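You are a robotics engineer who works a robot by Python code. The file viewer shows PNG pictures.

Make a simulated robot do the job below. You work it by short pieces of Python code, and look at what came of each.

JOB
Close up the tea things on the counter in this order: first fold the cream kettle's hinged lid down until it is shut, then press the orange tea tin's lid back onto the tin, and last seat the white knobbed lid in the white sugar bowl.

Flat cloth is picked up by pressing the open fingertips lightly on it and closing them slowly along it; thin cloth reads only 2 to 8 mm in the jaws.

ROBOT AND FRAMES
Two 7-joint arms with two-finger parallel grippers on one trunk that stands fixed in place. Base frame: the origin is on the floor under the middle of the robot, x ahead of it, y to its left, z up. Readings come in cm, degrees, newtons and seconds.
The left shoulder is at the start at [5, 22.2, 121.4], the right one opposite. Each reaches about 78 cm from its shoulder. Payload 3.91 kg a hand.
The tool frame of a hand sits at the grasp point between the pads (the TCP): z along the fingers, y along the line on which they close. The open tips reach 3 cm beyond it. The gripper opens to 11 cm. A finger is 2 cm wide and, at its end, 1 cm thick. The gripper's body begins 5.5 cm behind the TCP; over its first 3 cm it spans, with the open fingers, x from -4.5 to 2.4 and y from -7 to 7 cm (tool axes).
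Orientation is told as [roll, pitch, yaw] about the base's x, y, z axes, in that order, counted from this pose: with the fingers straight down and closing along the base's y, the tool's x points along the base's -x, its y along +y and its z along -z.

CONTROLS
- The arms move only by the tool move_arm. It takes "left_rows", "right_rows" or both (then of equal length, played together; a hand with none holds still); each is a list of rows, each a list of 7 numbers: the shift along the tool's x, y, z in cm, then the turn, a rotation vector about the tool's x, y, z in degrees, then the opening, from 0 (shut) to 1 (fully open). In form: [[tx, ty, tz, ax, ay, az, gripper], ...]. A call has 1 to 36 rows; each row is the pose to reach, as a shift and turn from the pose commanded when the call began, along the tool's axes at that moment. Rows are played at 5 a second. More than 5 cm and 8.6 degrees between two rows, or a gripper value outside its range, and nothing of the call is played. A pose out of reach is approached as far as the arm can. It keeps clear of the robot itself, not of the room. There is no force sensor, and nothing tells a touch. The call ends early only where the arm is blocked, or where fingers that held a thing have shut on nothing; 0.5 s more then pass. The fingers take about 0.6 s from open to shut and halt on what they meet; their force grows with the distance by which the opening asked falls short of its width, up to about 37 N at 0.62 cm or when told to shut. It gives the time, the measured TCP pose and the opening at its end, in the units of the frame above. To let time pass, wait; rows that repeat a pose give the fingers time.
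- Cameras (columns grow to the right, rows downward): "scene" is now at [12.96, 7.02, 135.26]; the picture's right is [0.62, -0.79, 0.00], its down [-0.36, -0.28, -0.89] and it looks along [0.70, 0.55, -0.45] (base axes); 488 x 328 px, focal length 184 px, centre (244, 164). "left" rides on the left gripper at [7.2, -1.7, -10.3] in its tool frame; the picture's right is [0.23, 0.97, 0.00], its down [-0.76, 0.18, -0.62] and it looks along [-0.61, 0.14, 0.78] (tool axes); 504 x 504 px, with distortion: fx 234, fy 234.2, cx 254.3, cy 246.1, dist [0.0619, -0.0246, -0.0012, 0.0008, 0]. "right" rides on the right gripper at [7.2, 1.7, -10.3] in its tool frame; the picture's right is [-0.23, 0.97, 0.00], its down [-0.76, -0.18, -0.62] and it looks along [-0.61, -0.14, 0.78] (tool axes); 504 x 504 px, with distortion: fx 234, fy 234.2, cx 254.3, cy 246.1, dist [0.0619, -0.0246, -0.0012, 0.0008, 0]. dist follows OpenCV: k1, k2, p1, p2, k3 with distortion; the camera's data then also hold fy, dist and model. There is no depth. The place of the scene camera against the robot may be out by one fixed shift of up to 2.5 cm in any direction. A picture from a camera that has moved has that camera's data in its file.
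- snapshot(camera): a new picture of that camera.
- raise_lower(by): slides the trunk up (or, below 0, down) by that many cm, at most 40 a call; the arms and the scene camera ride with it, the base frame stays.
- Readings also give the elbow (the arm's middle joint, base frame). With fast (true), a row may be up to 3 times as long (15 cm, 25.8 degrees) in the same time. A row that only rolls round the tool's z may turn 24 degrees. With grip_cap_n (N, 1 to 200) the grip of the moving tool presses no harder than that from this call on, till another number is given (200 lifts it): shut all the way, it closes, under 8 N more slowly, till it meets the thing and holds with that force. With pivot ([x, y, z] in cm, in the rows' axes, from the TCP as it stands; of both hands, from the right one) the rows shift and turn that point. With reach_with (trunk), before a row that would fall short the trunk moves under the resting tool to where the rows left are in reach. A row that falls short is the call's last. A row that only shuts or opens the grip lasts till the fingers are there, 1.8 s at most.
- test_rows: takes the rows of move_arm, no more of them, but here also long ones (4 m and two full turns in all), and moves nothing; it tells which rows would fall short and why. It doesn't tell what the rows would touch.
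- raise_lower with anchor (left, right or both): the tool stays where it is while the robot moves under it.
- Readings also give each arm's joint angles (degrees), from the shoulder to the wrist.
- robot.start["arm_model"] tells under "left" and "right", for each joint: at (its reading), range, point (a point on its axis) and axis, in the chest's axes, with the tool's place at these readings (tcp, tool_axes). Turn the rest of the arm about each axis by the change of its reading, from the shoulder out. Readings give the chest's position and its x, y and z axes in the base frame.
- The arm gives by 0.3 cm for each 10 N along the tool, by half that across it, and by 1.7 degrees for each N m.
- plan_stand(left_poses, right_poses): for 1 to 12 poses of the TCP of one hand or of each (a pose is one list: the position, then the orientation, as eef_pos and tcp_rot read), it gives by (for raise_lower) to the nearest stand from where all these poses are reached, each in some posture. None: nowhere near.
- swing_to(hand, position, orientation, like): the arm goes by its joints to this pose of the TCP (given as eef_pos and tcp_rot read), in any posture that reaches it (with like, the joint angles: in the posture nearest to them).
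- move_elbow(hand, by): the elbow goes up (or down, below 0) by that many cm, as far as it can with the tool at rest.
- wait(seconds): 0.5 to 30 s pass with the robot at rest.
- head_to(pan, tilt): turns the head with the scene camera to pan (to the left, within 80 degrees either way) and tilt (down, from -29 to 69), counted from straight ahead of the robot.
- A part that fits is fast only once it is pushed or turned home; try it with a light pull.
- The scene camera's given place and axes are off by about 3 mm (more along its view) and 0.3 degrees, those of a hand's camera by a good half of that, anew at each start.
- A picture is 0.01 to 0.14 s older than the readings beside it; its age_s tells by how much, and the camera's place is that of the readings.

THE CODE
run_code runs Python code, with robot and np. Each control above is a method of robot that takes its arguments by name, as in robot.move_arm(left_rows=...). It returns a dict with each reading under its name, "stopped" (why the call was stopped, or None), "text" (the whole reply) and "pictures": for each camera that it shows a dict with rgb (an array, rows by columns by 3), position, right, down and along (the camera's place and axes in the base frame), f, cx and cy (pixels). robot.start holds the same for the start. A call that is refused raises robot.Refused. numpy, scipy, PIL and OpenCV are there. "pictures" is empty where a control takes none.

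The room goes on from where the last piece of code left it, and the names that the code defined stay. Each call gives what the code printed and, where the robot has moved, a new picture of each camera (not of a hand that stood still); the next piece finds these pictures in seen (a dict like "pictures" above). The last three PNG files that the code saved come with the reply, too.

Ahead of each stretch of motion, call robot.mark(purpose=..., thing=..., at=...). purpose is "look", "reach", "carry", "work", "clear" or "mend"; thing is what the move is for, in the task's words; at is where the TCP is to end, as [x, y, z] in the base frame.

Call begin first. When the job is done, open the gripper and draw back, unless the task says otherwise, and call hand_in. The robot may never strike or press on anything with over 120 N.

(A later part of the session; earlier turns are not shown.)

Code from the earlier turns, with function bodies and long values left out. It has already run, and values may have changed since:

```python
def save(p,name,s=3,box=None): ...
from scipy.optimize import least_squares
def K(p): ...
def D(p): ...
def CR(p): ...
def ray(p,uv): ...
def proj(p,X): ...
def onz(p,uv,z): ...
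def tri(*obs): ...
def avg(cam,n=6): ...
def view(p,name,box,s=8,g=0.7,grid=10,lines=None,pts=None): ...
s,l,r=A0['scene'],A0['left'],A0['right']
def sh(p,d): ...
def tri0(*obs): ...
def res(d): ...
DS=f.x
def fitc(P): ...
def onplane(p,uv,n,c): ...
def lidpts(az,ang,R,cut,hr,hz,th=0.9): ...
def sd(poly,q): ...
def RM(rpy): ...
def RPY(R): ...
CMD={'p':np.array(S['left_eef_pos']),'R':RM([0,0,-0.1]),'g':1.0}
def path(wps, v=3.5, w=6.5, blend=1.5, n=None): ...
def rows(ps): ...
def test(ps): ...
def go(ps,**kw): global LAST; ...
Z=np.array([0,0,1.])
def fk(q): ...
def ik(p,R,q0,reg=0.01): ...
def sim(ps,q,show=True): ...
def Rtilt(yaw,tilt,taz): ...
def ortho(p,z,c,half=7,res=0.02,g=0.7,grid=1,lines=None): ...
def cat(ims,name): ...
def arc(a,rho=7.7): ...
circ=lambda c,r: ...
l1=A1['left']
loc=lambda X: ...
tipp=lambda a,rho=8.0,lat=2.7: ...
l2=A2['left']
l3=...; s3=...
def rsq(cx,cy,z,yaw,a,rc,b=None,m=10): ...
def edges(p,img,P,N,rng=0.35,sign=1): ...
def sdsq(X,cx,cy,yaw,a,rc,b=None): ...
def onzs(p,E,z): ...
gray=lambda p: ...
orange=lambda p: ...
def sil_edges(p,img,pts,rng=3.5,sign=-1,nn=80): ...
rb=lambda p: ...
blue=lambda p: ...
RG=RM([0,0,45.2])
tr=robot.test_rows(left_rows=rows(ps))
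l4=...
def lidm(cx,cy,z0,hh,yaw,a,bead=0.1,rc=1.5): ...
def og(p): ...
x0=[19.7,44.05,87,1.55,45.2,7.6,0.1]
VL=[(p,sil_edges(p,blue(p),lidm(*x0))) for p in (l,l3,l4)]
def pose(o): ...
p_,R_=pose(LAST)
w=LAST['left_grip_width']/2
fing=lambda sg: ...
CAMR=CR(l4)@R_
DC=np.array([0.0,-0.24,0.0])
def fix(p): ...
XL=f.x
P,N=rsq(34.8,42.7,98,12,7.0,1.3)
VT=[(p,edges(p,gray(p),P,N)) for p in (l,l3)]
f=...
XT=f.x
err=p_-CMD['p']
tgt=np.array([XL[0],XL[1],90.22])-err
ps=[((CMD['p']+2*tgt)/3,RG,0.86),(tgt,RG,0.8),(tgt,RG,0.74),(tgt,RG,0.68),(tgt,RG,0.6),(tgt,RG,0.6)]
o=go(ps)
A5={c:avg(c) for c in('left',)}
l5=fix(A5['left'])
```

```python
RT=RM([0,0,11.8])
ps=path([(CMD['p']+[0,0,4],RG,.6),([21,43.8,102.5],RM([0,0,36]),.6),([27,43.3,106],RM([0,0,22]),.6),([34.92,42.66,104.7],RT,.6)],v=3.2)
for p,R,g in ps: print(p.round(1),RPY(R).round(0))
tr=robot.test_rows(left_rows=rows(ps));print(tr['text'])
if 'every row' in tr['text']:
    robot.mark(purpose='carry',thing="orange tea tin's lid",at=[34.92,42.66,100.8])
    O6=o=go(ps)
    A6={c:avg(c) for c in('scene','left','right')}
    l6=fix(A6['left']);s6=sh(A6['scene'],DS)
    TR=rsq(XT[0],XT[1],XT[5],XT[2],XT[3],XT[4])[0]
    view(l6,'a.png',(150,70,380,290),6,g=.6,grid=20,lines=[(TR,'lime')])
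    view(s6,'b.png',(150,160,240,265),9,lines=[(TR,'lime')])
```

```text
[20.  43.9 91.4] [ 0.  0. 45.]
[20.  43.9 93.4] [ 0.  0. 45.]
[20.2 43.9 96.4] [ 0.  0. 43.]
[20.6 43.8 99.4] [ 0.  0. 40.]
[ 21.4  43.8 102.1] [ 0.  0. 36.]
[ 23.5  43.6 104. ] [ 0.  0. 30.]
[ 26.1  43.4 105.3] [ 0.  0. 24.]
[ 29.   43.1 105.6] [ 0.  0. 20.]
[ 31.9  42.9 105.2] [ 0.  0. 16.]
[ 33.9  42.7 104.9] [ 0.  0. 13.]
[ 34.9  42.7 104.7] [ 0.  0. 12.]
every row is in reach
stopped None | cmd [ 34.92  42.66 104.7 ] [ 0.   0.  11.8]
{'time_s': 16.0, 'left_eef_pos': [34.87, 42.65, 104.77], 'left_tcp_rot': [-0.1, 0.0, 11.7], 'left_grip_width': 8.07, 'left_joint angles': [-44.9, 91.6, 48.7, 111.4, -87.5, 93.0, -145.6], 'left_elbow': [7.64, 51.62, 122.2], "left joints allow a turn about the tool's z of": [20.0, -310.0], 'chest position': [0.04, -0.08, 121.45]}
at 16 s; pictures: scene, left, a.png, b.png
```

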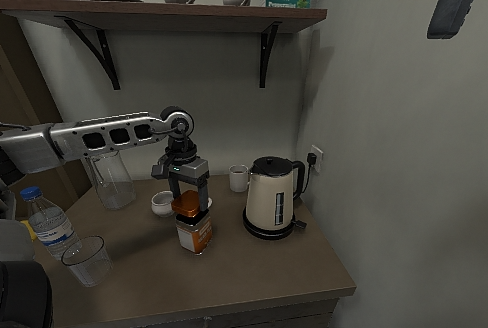

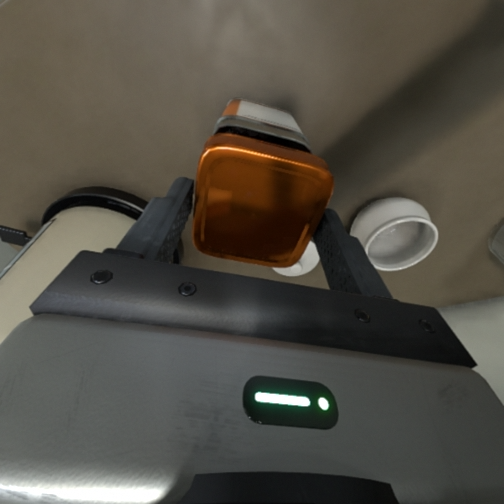

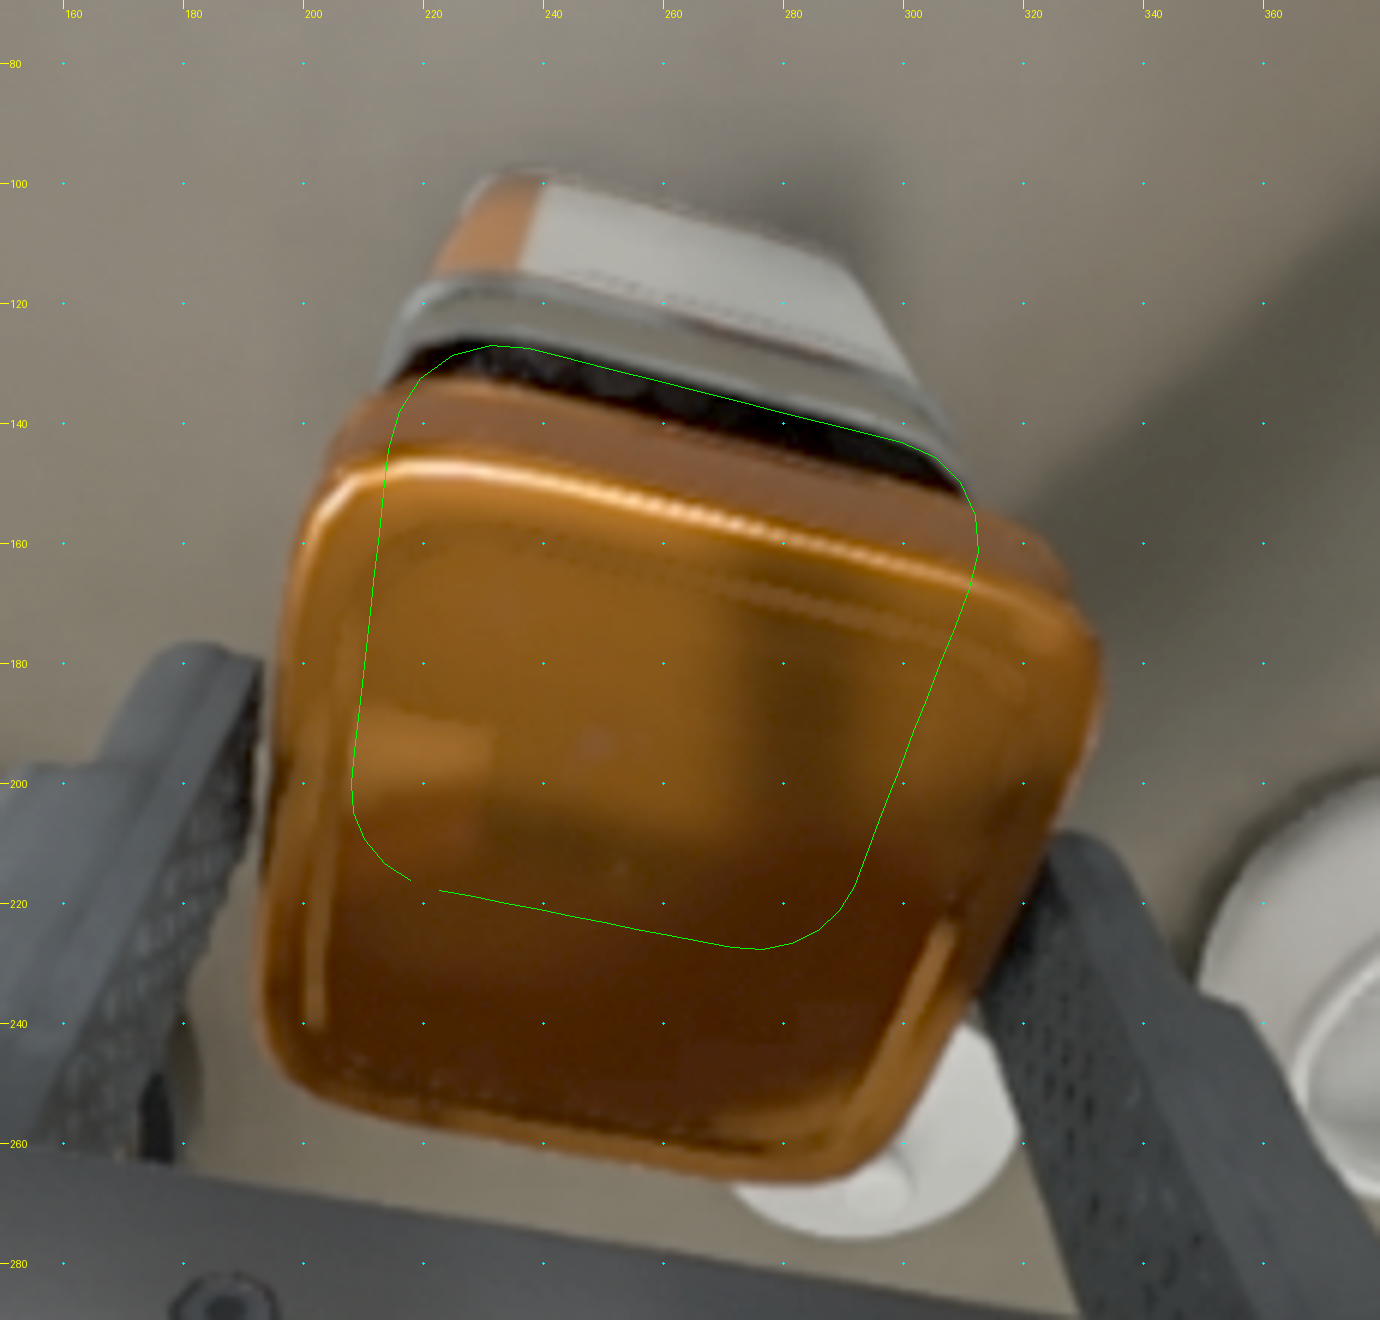

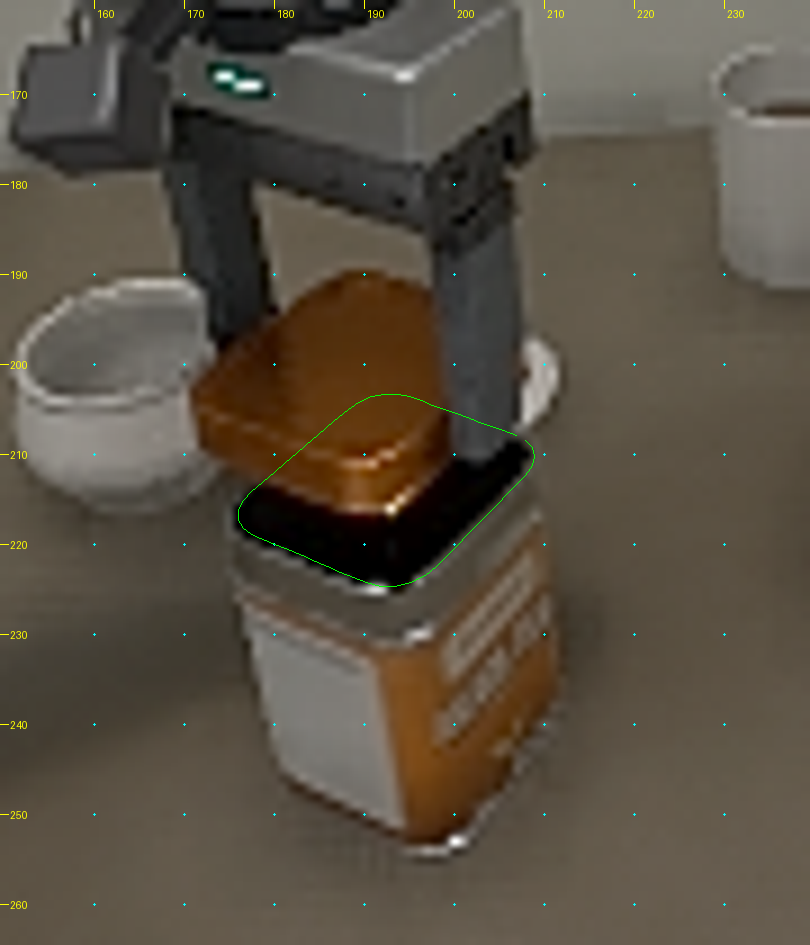

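```python
p6,R6=pose(O6)
P,N=rsq(34.88,42.6,97.8,11.8,7.15,1.4)
sel=(N@R6[:,0])>0.5
E6=edges(l6,gray(l6),P[sel],N[sel],rng=0.25)
for z in (97.4,97.6,97.8,98.0):
    out=[]
    for p,E in VT:
        X=onzs(fix(p),E,z);f=least_squares(lambda x:sdsq(X,*x),[34.8,42.7,12,7,1.3],loss='soft_l1',f_scale=0.05);out.append(f.x.round(2))
    a,rc=f.x[3:];X=onzs(l6,E6,z)
    f=least_squares(lambda x:sdsq(X,*x,a,rc),[34.8,42.7,12],loss='soft_l1',f_scale=0.05)
    print(z,out,'l6',f.x.round(2),np.std(f.fun).round(3))
x6=[p6[0],p6[1],p6[2]-3.6,1.64,11.8,7.64,0.05]
EL=sil_edges(l6,og(l6),lidm(*x6),nn=120)
for a in (7.6,7.7,7.8):
    f=least_squares(lambda x:sd(proj(l6,lidm(*x,a,0.05)),EL),x6[:5],loss='soft_l1',f_scale=0.3);print(a,f.x.round(2),np.std(f.fun).round(2),(R6.T@(f.x[:3]-p6)).round(2))
view(l6,'a.png',(150,70,380,290),6,g=.6,grid=20,pts=np.vstack([E6,EL]))
print('label',tri((l6,(240.3,99.5)),(fix(l3),(258,123)),(fix(l),(292.5,184.5))))
```

```text
97.4 [array([35.1 , 42.74, 12.08,  7.08,  1.42]), array([35.06, 42.82, 11.86,  7.27,  1.41])] l6 [35.05 42.56 11.54] 0.042
97.6 [array([34.99, 42.66, 12.08,  7.04,  1.41]), array([35.01, 42.74, 11.86,  7.21,  1.4 ])] l6 [34.98 42.53 11.53] 0.04
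97.8 [array([34.88, 42.58, 12.08,  7.01,  1.41]), array([34.96, 42.66, 11.86,  7.14,  1.39])] l6 [34.91 42.49 11.52] 0.038
98.0 [array([34.76, 42.49, 12.08,  6.97,  1.4 ]), array([34.91, 42.58, 11.86,  7.08,  1.37])] l6 [34.84 42.46 11.52] 0.037
7.6 [ 34.92  42.6  100.37   2.32  11.85] 0.79 [-0.04 -0.05  4.4 ]
7.7 [ 35.02  42.65 100.14   2.37  11.89] 0.79 [-0.14 -0.02  4.63]
7.8 [35.12 42.69 99.92  2.42 11.88] 0.8 [-0.25  0.    4.85]
label (array([31.72, 39.47, 87.94]), [0.05, 0.13, 0.08])
at 16 s; pictures: a.png
```

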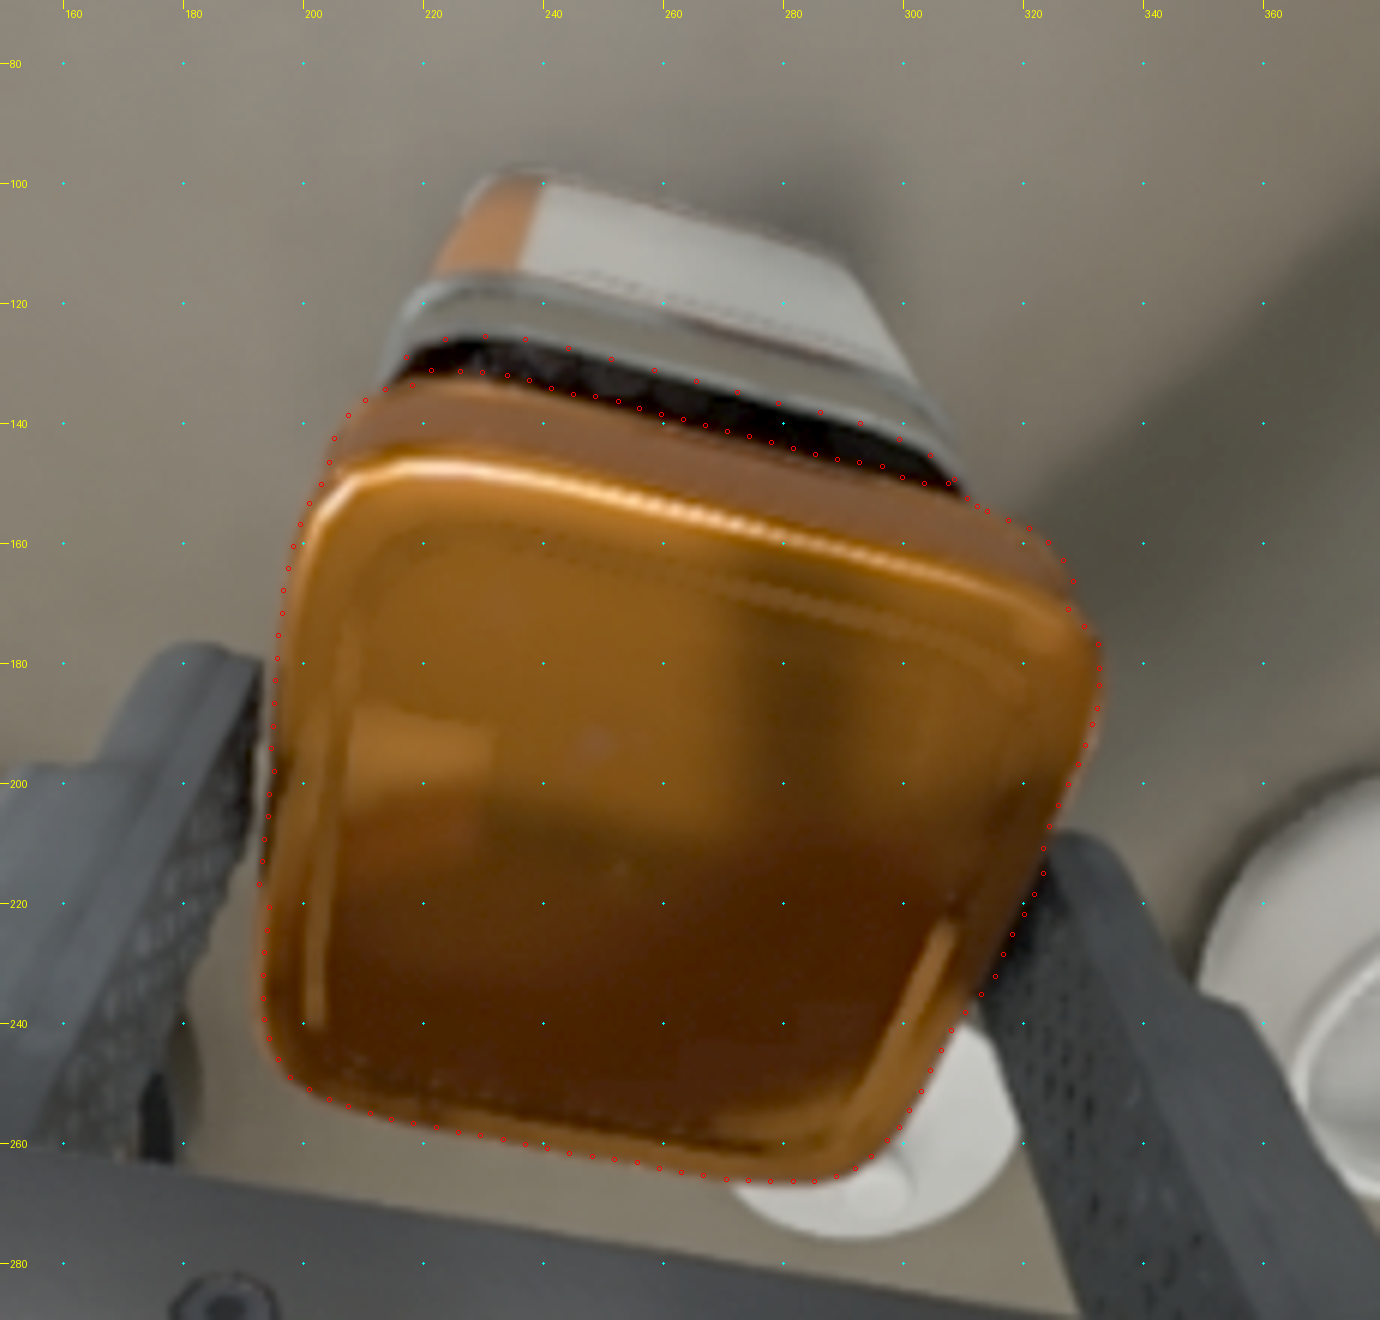

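```python
xy=[34.93,42.55]
ps=[(np.array(xy+[z]),RT,.6) for z in (104.1,103.1,102.2,101.6,101.15,100.85,100.7)]
O7=o=go(ps)
A7={c:avg(c) for c in('scene','left','right')}
l7=fix(A7['left']);s7=sh(A7['scene'],DS)
view(l7,'a.png',(150,70,380,290),5,g=.6,grid=20,pts=EL)
view(s7,'b.png',(160,180,230,265),10,lines=[(TR,'lime')])
view(A7['right'],'c.png',(424,30,504,130),8,g=.6)
```

```text
stopped None | cmd [ 34.93  42.55 100.7 ] [ 0.   0.  11.8]
{'time_s': 17.8, 'left_eef_pos': [34.88, 42.59, 100.63], 'left_tcp_rot': [-0.1, 0.0, 11.8], 'left_grip_width': 8.07, 'left_joint angles': [-48.2, 91.7, 44.1, 111.7, -90.4, 85.7, -145.3], 'left_elbow': [7.59, 51.92, 122.01], "left joints allow a turn about the tool's z of": [20.0, -310.0], 'chest position': [0.04, -0.08, 121.45]}
at 18 s; pictures: scene, left, a.png, b.png, c.png
```

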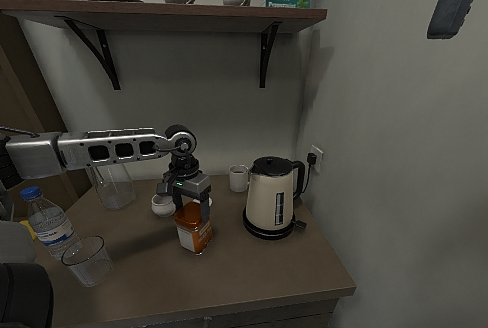

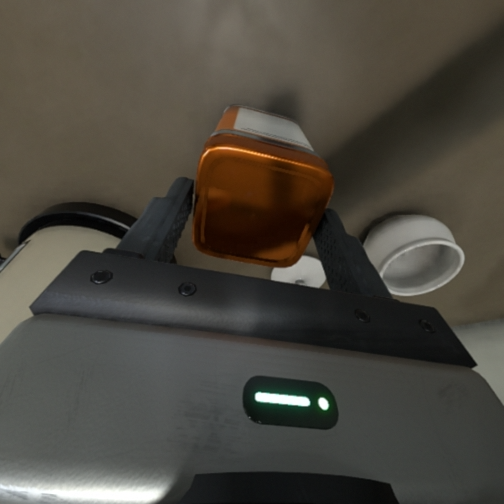

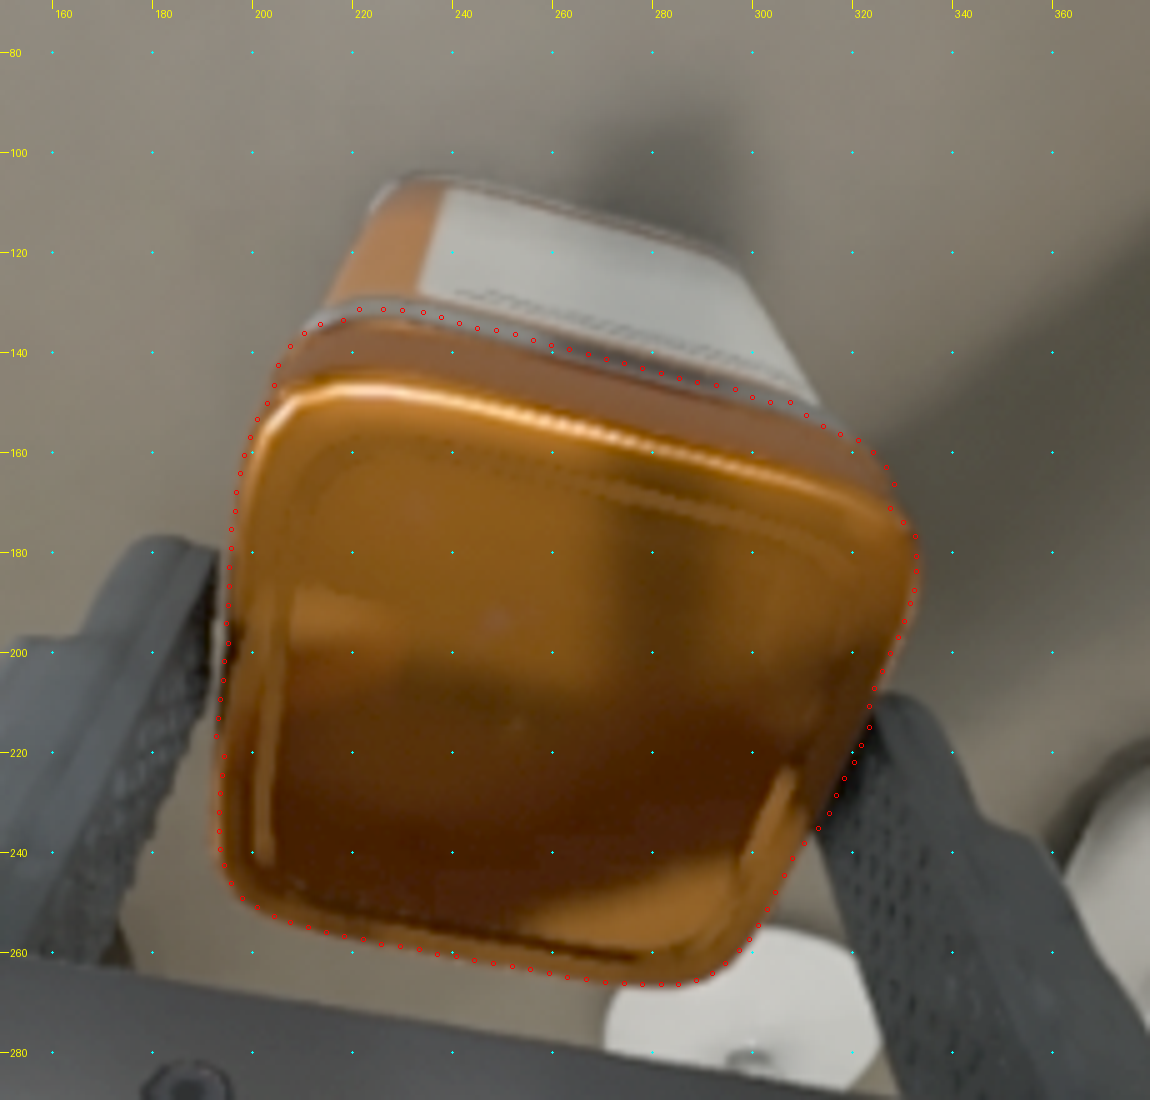

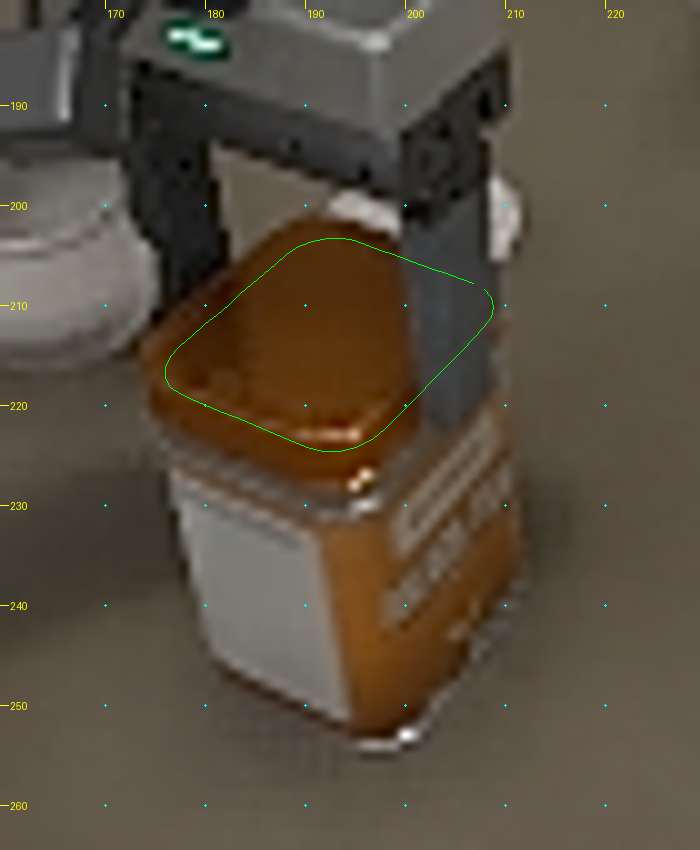

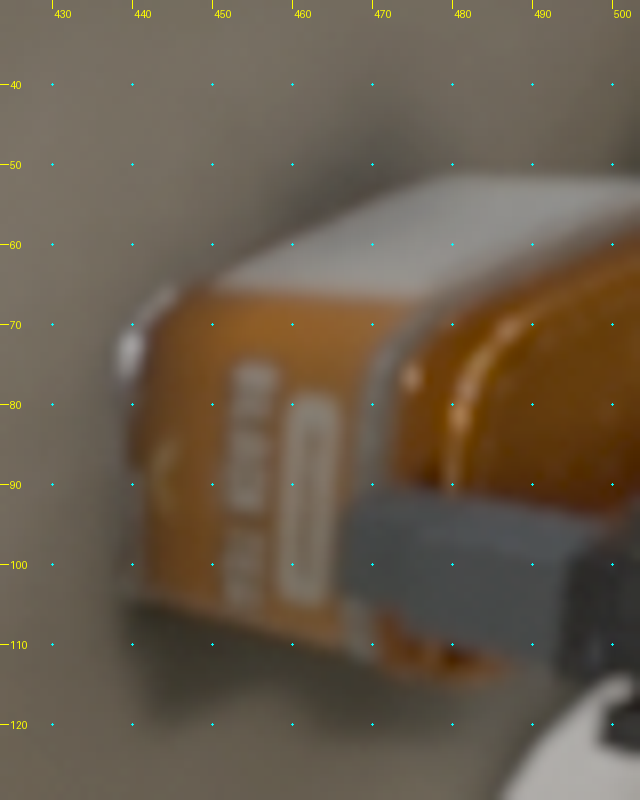

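```python
robot.mark(purpose='work',thing="orange tea tin's lid",at=xy+[99.9])
ps=[(np.array(xy+[z]),RT,.6) for z in (100.3,99.9,99.5,99.2,99.0,99.0)]
O8=o=go(ps)
A8={c:avg(c) for c in('scene','left','right')}
l8=fix(A8['left']);s8=sh(A8['scene'],DS)
view(l8,'a.png',(150,70,380,290),5,g=.6,grid=20,pts=EL)
view(s8,'b.png',(160,180,230,265),10,lines=[(TR,'lime')])
view(A8['right'],'c.png',(424,30,504,130),8,g=.6)
```

```text
stopped None | cmd [34.93 42.55 99.  ] [ 0.   0.  11.8]
{'time_s': 19.2, 'left_eef_pos': [34.89, 42.51, 100.14], 'left_tcp_rot': [0.3, -0.1, 11.7], 'left_grip_width': 8.07, 'left_joint angles': [-48.8, 92.4, 43.1, 111.3, -90.7, 84.3, -145.2], 'left_elbow': [8.01, 51.95, 121.85], "left joints allow a turn about the tool's z of": [20.0, -310.0], 'chest position': [-0.23, -0.08, 121.31]}
at 19 s; pictures: scene, left, a.png, b.png, c.png
```

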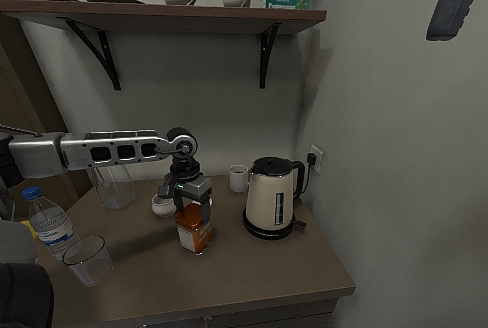

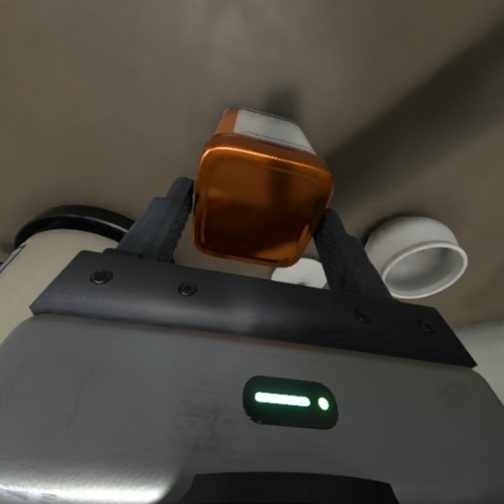

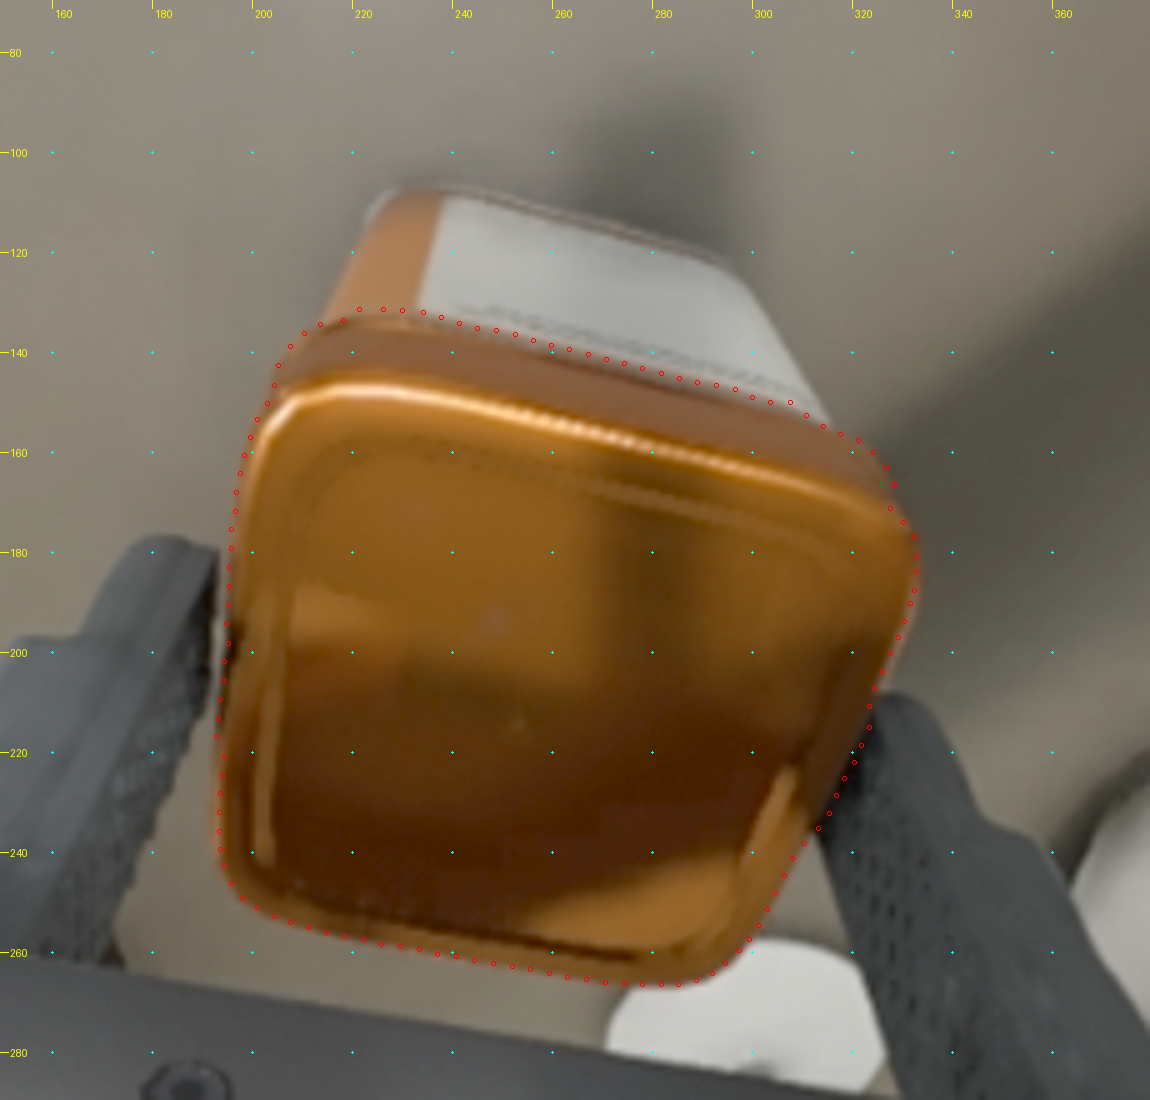

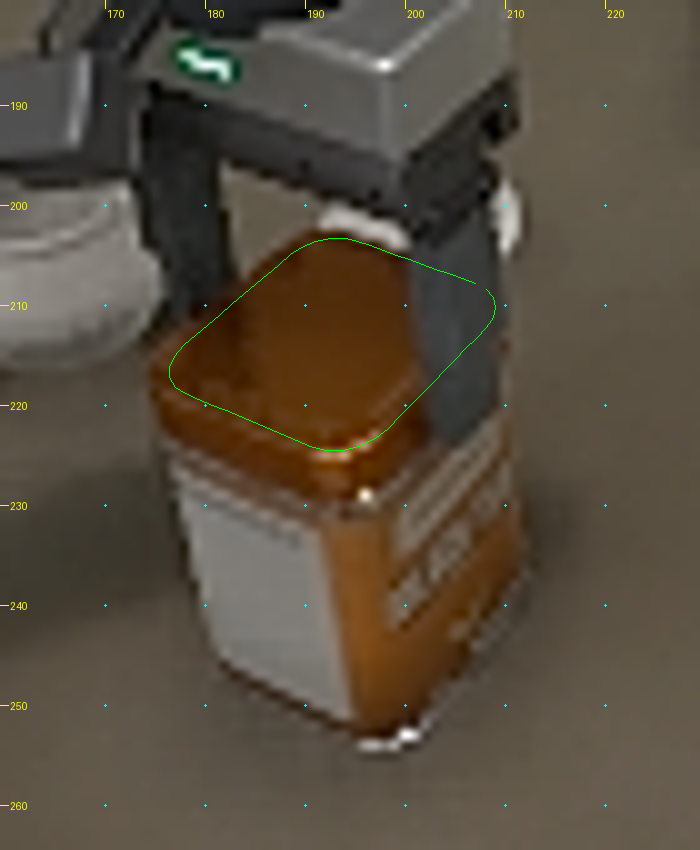

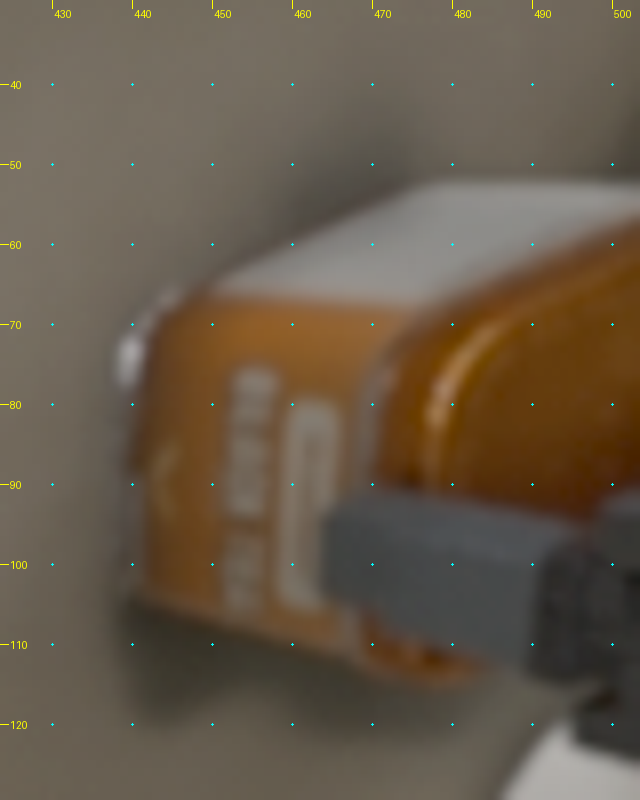

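```python
robot.mark(purpose='work',thing="orange tea tin's lid",at=xy+[100.85])
ps=[(np.array(xy+[z]),RT,.6) for z in (99.6,100.2,100.6,100.85)]
O9=o=go(ps)
A9={c:avg(c) for c in('scene','left','right')}
l9=fix(A9['left']);s9=sh(A9['scene'],DS)
view(l9,'a.png',(150,70,380,290),5,g=.6,grid=20,pts=EL)
view(s9,'b.png',(160,180,230,265),10,lines=[(TR,'lime')])
view(A9['right'],'c.png',(424,30,504,130),8,g=.6)
```

```text
stopped None | cmd [ 34.93  42.55 100.85] [ 0.   0.  11.8]
{'time_s': 20.3, 'left_eef_pos': [34.85, 42.51, 100.67], 'left_tcp_rot': [-0.1, 0.1, 11.8], 'left_grip_width': 8.07, 'left_joint angles': [-47.4, 91.7, 43.5, 111.6, -90.3, 85.9, -145.4], 'left_elbow': [7.52, 51.86, 121.63], "left joints allow a turn about the tool's z of": [20.0, -310.0], 'chest position': [0.07, 0.01, 121.34]}
at 20 s; pictures: scene, left, a.png, b.png, c.png
```

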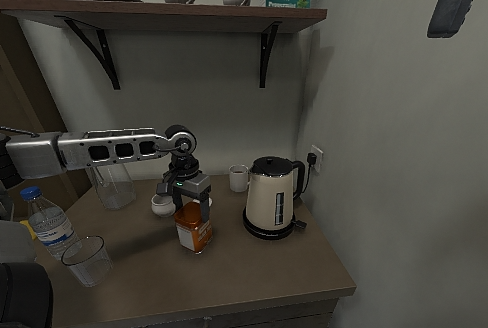

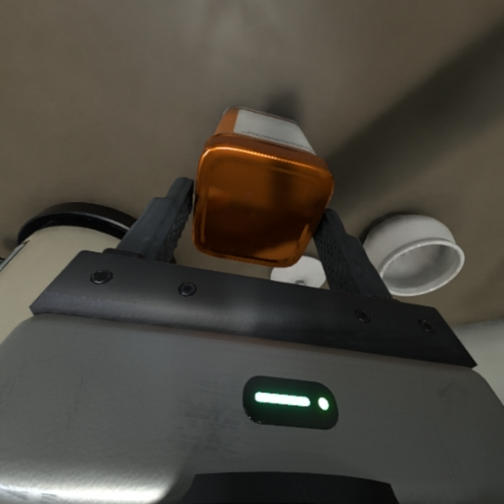

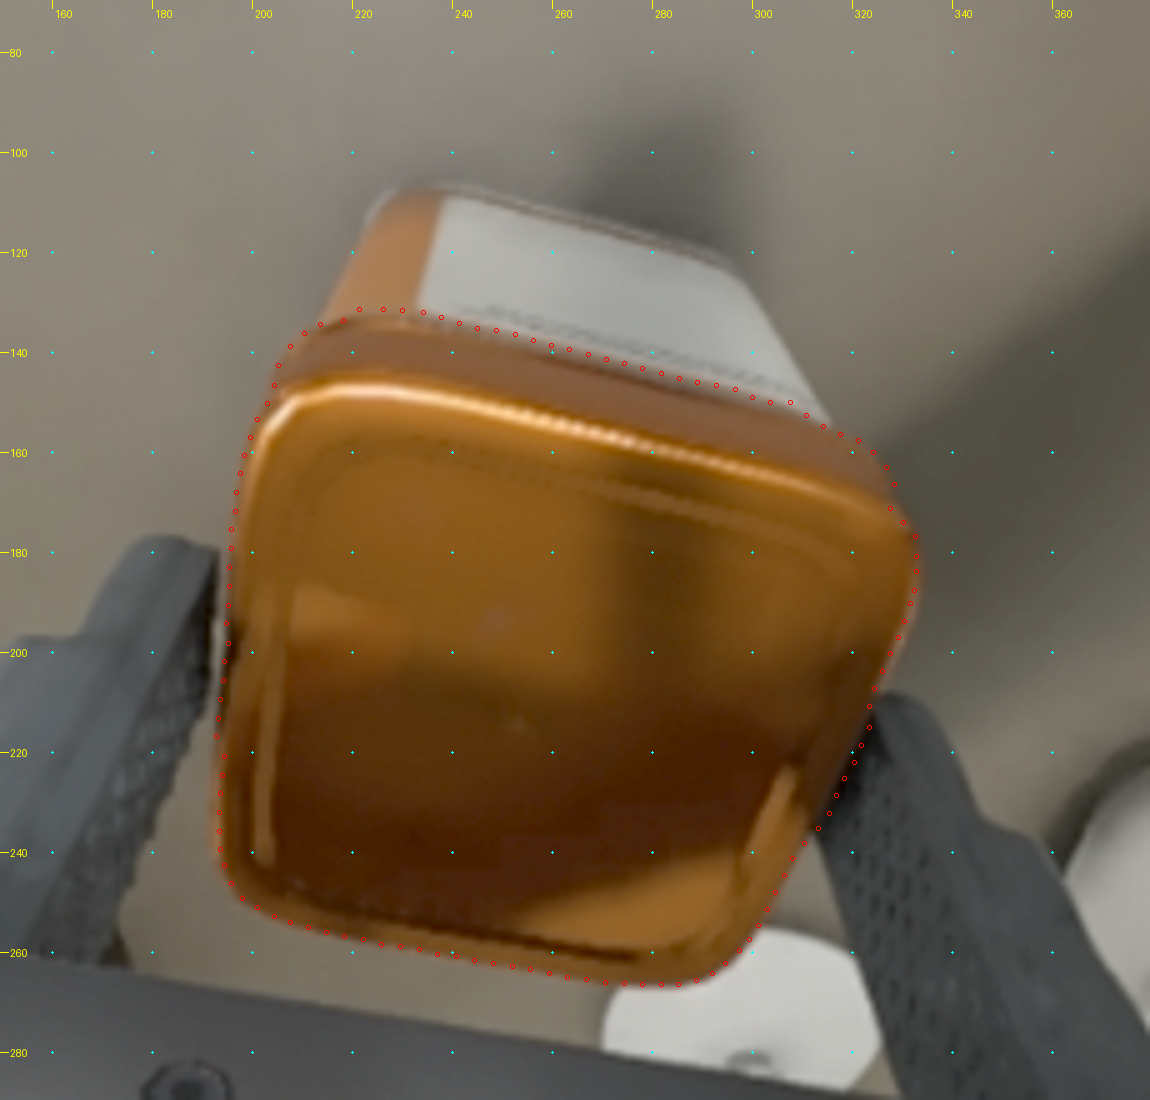

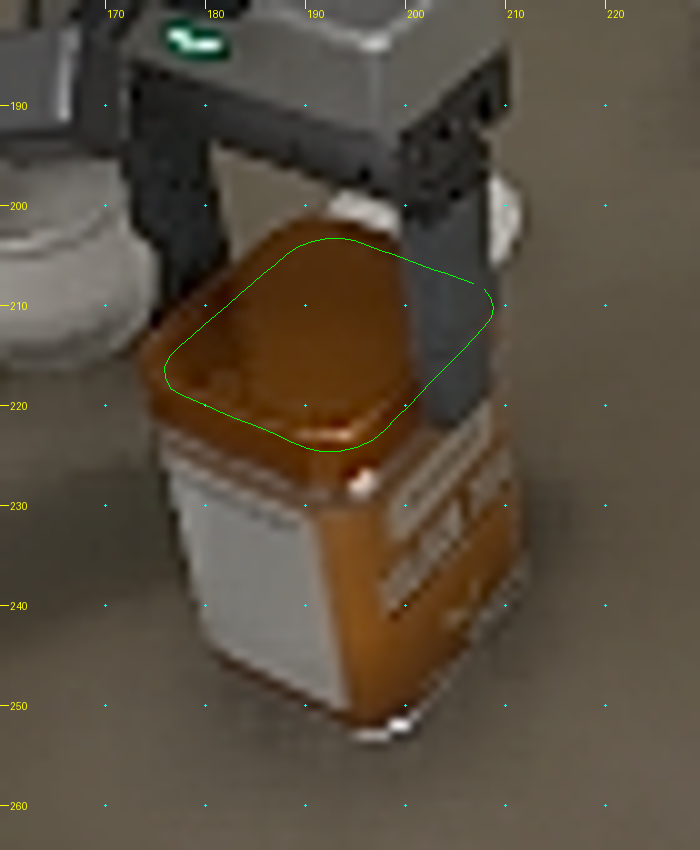

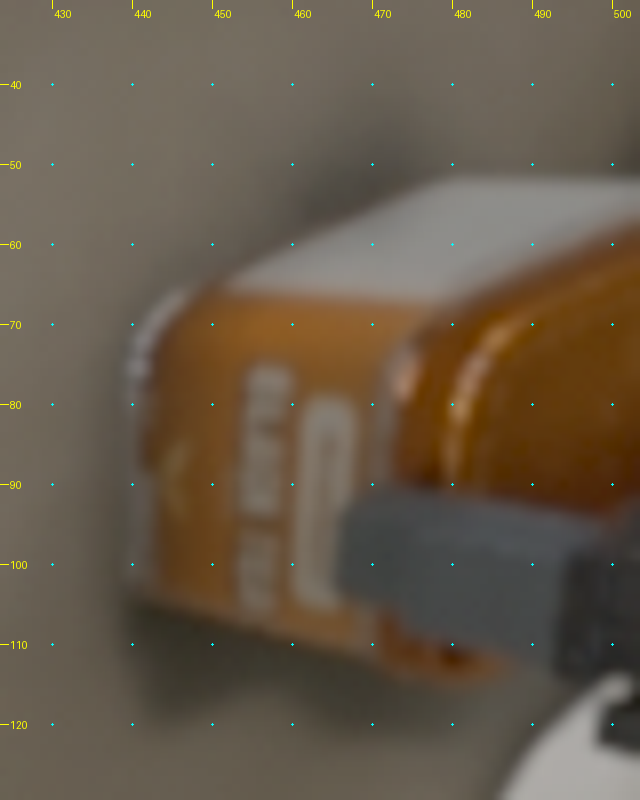

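```python
fl,fl1,fl2,fl3=[fix(p) for p in (l,l1,l2,l3)]
print('knob',tri((fl1,(437.3,297)),(fl,(330.5,254.5)),(fl3,(215.7,261.5)),(l6,(295.5,267.5))))
cat([ortho(p,93,(36.6,62.4),half=6,res=0.024,g=1) for p in (fl,l6,l7)],'a.png')
cat([ortho(p,87.9,(47.4,55.1),half=6,res=0.024,g=1) for p in (fl,fl1,fl3)],'b.png')
view(s3,'c.png',(145,185,220,222),18,g=1)
```

```text
knob (array([47.43, 55.08, 89.91]), [0.16, 0.05, 0.06, 0.22])
at 20 s; pictures: a.png, b.png, c.png
```

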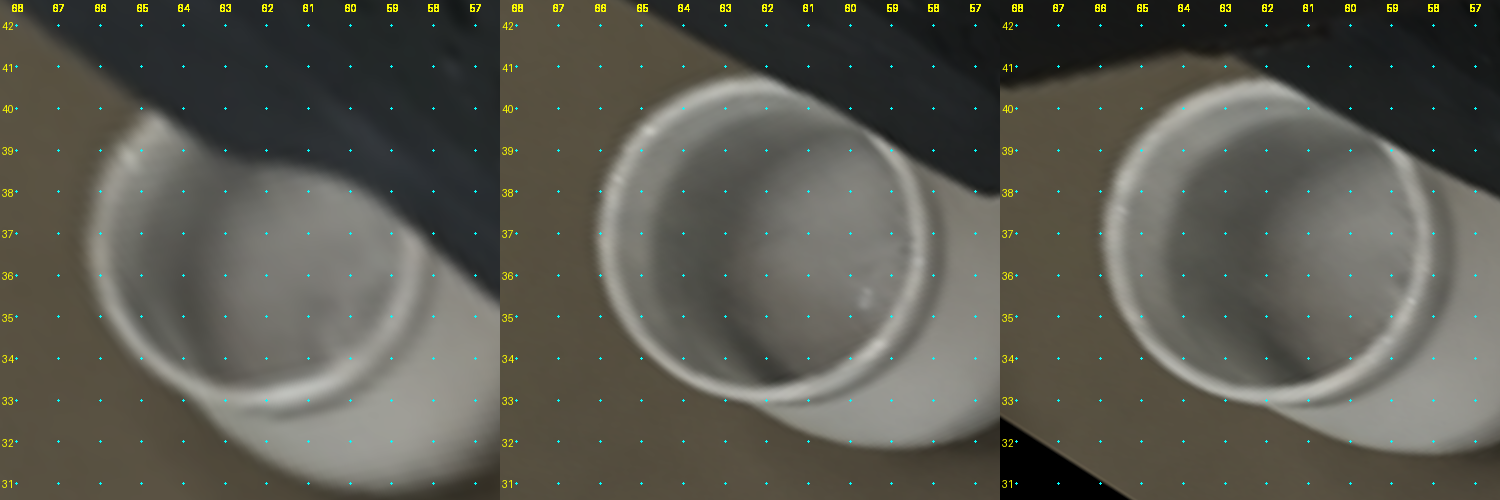

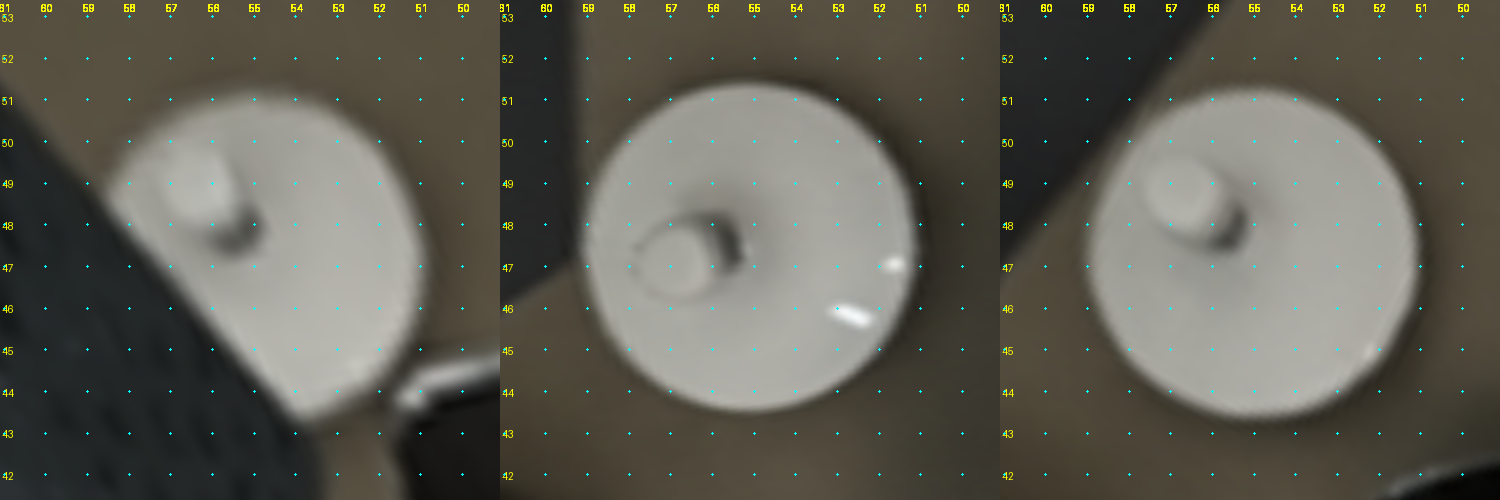

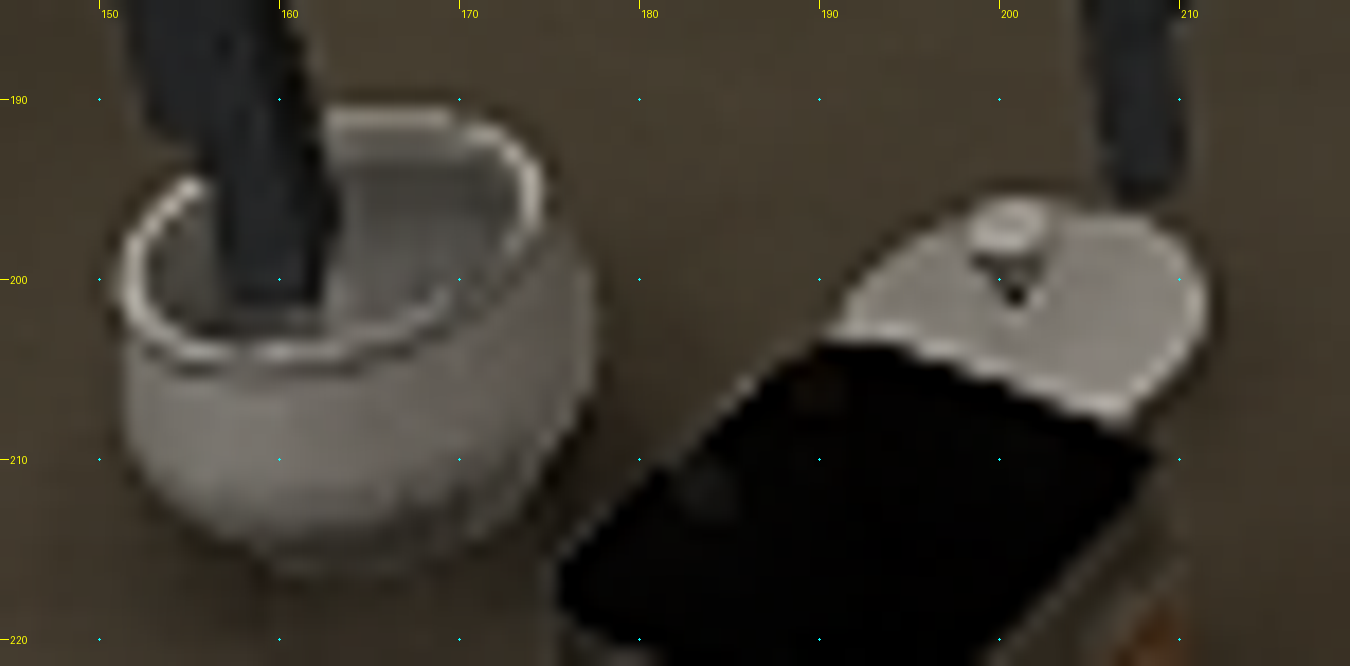

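```python
RS=RM([0,0,28])
robot.mark(purpose='clear',thing="orange tea tin's lid",at=xy+[103.5])
ps1=[(np.array(xy+[z]),RT,g) for z,g in ((100.4,.6),(100.1,.6),(100.1,.76),(100.1,.9),(100.4,.9),(101.6,.9),(103.3,.9))]
o=go(ps1)
if not o['stopped']:
    ps=path([([41,48.5,104],RM([0,0,20]),.6),([47.42,55.08,99],RS,.4),([47.42,55.08,94.3],RS,.4)],v=3.2)
    for p,R,g in ps: print(p.round(1),RPY(R).round(0),round(g,2))
    tr=robot.test_rows(left_rows=rows(ps));print(tr['text'])
    if 'every row' in tr['text']:
        robot.mark(purpose='reach',thing="white knobbed lid",at=[47.42,55.08,91.8])
        O10=o=go(ps)
        A10={c:avg(c) for c in('scene','left','right')}
        l10=fix(A10['left']);s10=sh(A10['scene'],DS)
        view(l10,'a.png',(170,90,350,260),7,g=1,grid=20,lines=[(circ([47.42,55.08,87.9],3.9),'lime'),(circ([47.42,55.08,89.8],.9),'red')])
        view(s10,'b.png',(145,165,230,265),10)
```

```text
stopped None | cmd [ 34.93  42.55 103.3 ] [ 0.   0.  11.8]
{'time_s': 22.3, 'left_eef_pos': [34.75, 42.54, 103.21], 'left_tcp_rot': [-0.1, -0.2, 11.8], 'left_grip_width': 9.86, 'left_joint angles': [-43.9, 91.4, 45.1, 111.9, -88.7, 90.5, -145.4], 'left_elbow': [7.69, 51.65, 121.97], "left joints allow a turn about the tool's z of": [20.0, -310.0], 'chest position': [0.05, -0.01, 121.35]}
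[ 35.6  43.2 103.4] [ 0.  0. 13.] 0.87
[ 37.   44.6 103.5] [ 0.  0. 15.] 0.8
[ 39.1  46.7 103.8] [ 0.  0. 17.] 0.69
[ 41.2  48.7 103.6] [ 0.  0. 20.] 0.6
[ 43.   50.6 102.4] [ 0.  0. 23.] 0.54
[ 44.9  52.4 101. ] [ 0.  0. 25.] 0.48
[46.6 54.2 99.5] [ 0.  0. 27.] 0.43
[47.4 55.  97.2] [ 0.  0. 28.] 0.4
[47.4 55.1 95.3] [ 0.  0. 28.] 0.4
[47.4 55.1 94.3] [ 0.  0. 28.] 0.4
left hand would fall short: row 10 (row 10: joint 1, 7 at its end (1 is at the shoulder); short by 1.1 cm and 0.0 degrees; another posture of the arm reaches the last pose; with reach_with the robot looks for a place from which the rows are in reach)
at 22 s; pictures: scene, left
```

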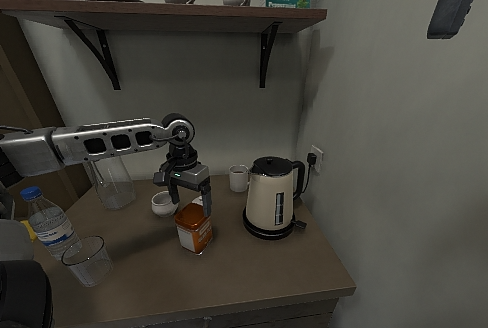

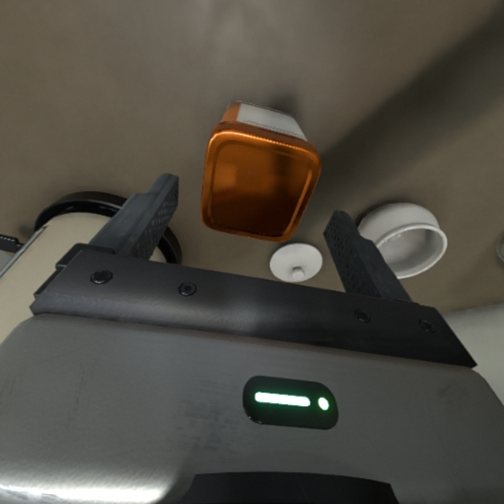

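```python
A10={c:avg(c) for c in('left',)};l9b=fix(A10['left'])
Q=np.array(LAST['left_joint angles'])
KN=np.array([47.42,55.08,88.7]);BW=np.array([36.85,62.3,93.6])
for yaw,tl in [(40,0),(55,0),(40,6),(40,10),(40,14),(55,10)]:
    R=RM([0,-tl,yaw]);off=-R@np.array([0,0,3.])
    ps=path([([41,48.5,104],RM([0,-tl/2,(yaw+12)/2]),.6),(KN+off+7*Z,R,.4),(KN+off,R,.4)],v=3.2)
    ps2=[(KN+off+8*Z,R,0),(BW+off+3*Z,R,0),(BW+off,R,0)]
    print(yaw,tl);test(ps+ps2);q=sim(ps,Q,False);print(q.round(0),np.linalg.norm(fk(q)[0]-ps[-1][0]).round(2))
print(robot.plan_stand(left_poses=[[47.42,55.08,91.7,0,0,40],[36.85,62.3,96.6,0,0,40]])['text'])
```

```text
40 0
14 rows: left hand would fall short: row 10, 11 (row 10: joint 1 at its end (1 is at the shoulder); short by 2.1 cm and 0.0 degrees; another posture of the arm reaches the last pose; with reach_with the robot looks for a place from which the rows are in reach)
[ -66.  136.    0.   59.  -21.   49. -167.] 1.48
55 0
14 rows: left hand would fall short: row 10, 11 (row 10: joint 1 at its end (1 is at the shoulder); short by 2.0 cm and 0.0 degrees; another posture of the arm reaches the last pose; with reach_with the robot looks for a place from which the rows are in reach)
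[ -66.  136.    0.   59.  -21.   49. -152.] 1.48
40 6
14 rows: every row is in reach
[ -66.  133.    5.   62.  -33.   44. -161.] 0.17
40 10
14 rows: every row is in reach
[ -66.  124.   19.   67.  -58.   45. -147.] 0.02
40 14
13 rows: every row is in reach
[ -66.  119.   26.   72.  -73.   44. -138.] 0.01
55 10
15 rows: every row is in reach
[ -66.  127.   16.   66.  -56.   45. -131.] 0.03
by: -10.0
at 22 s; pictures: scene
```

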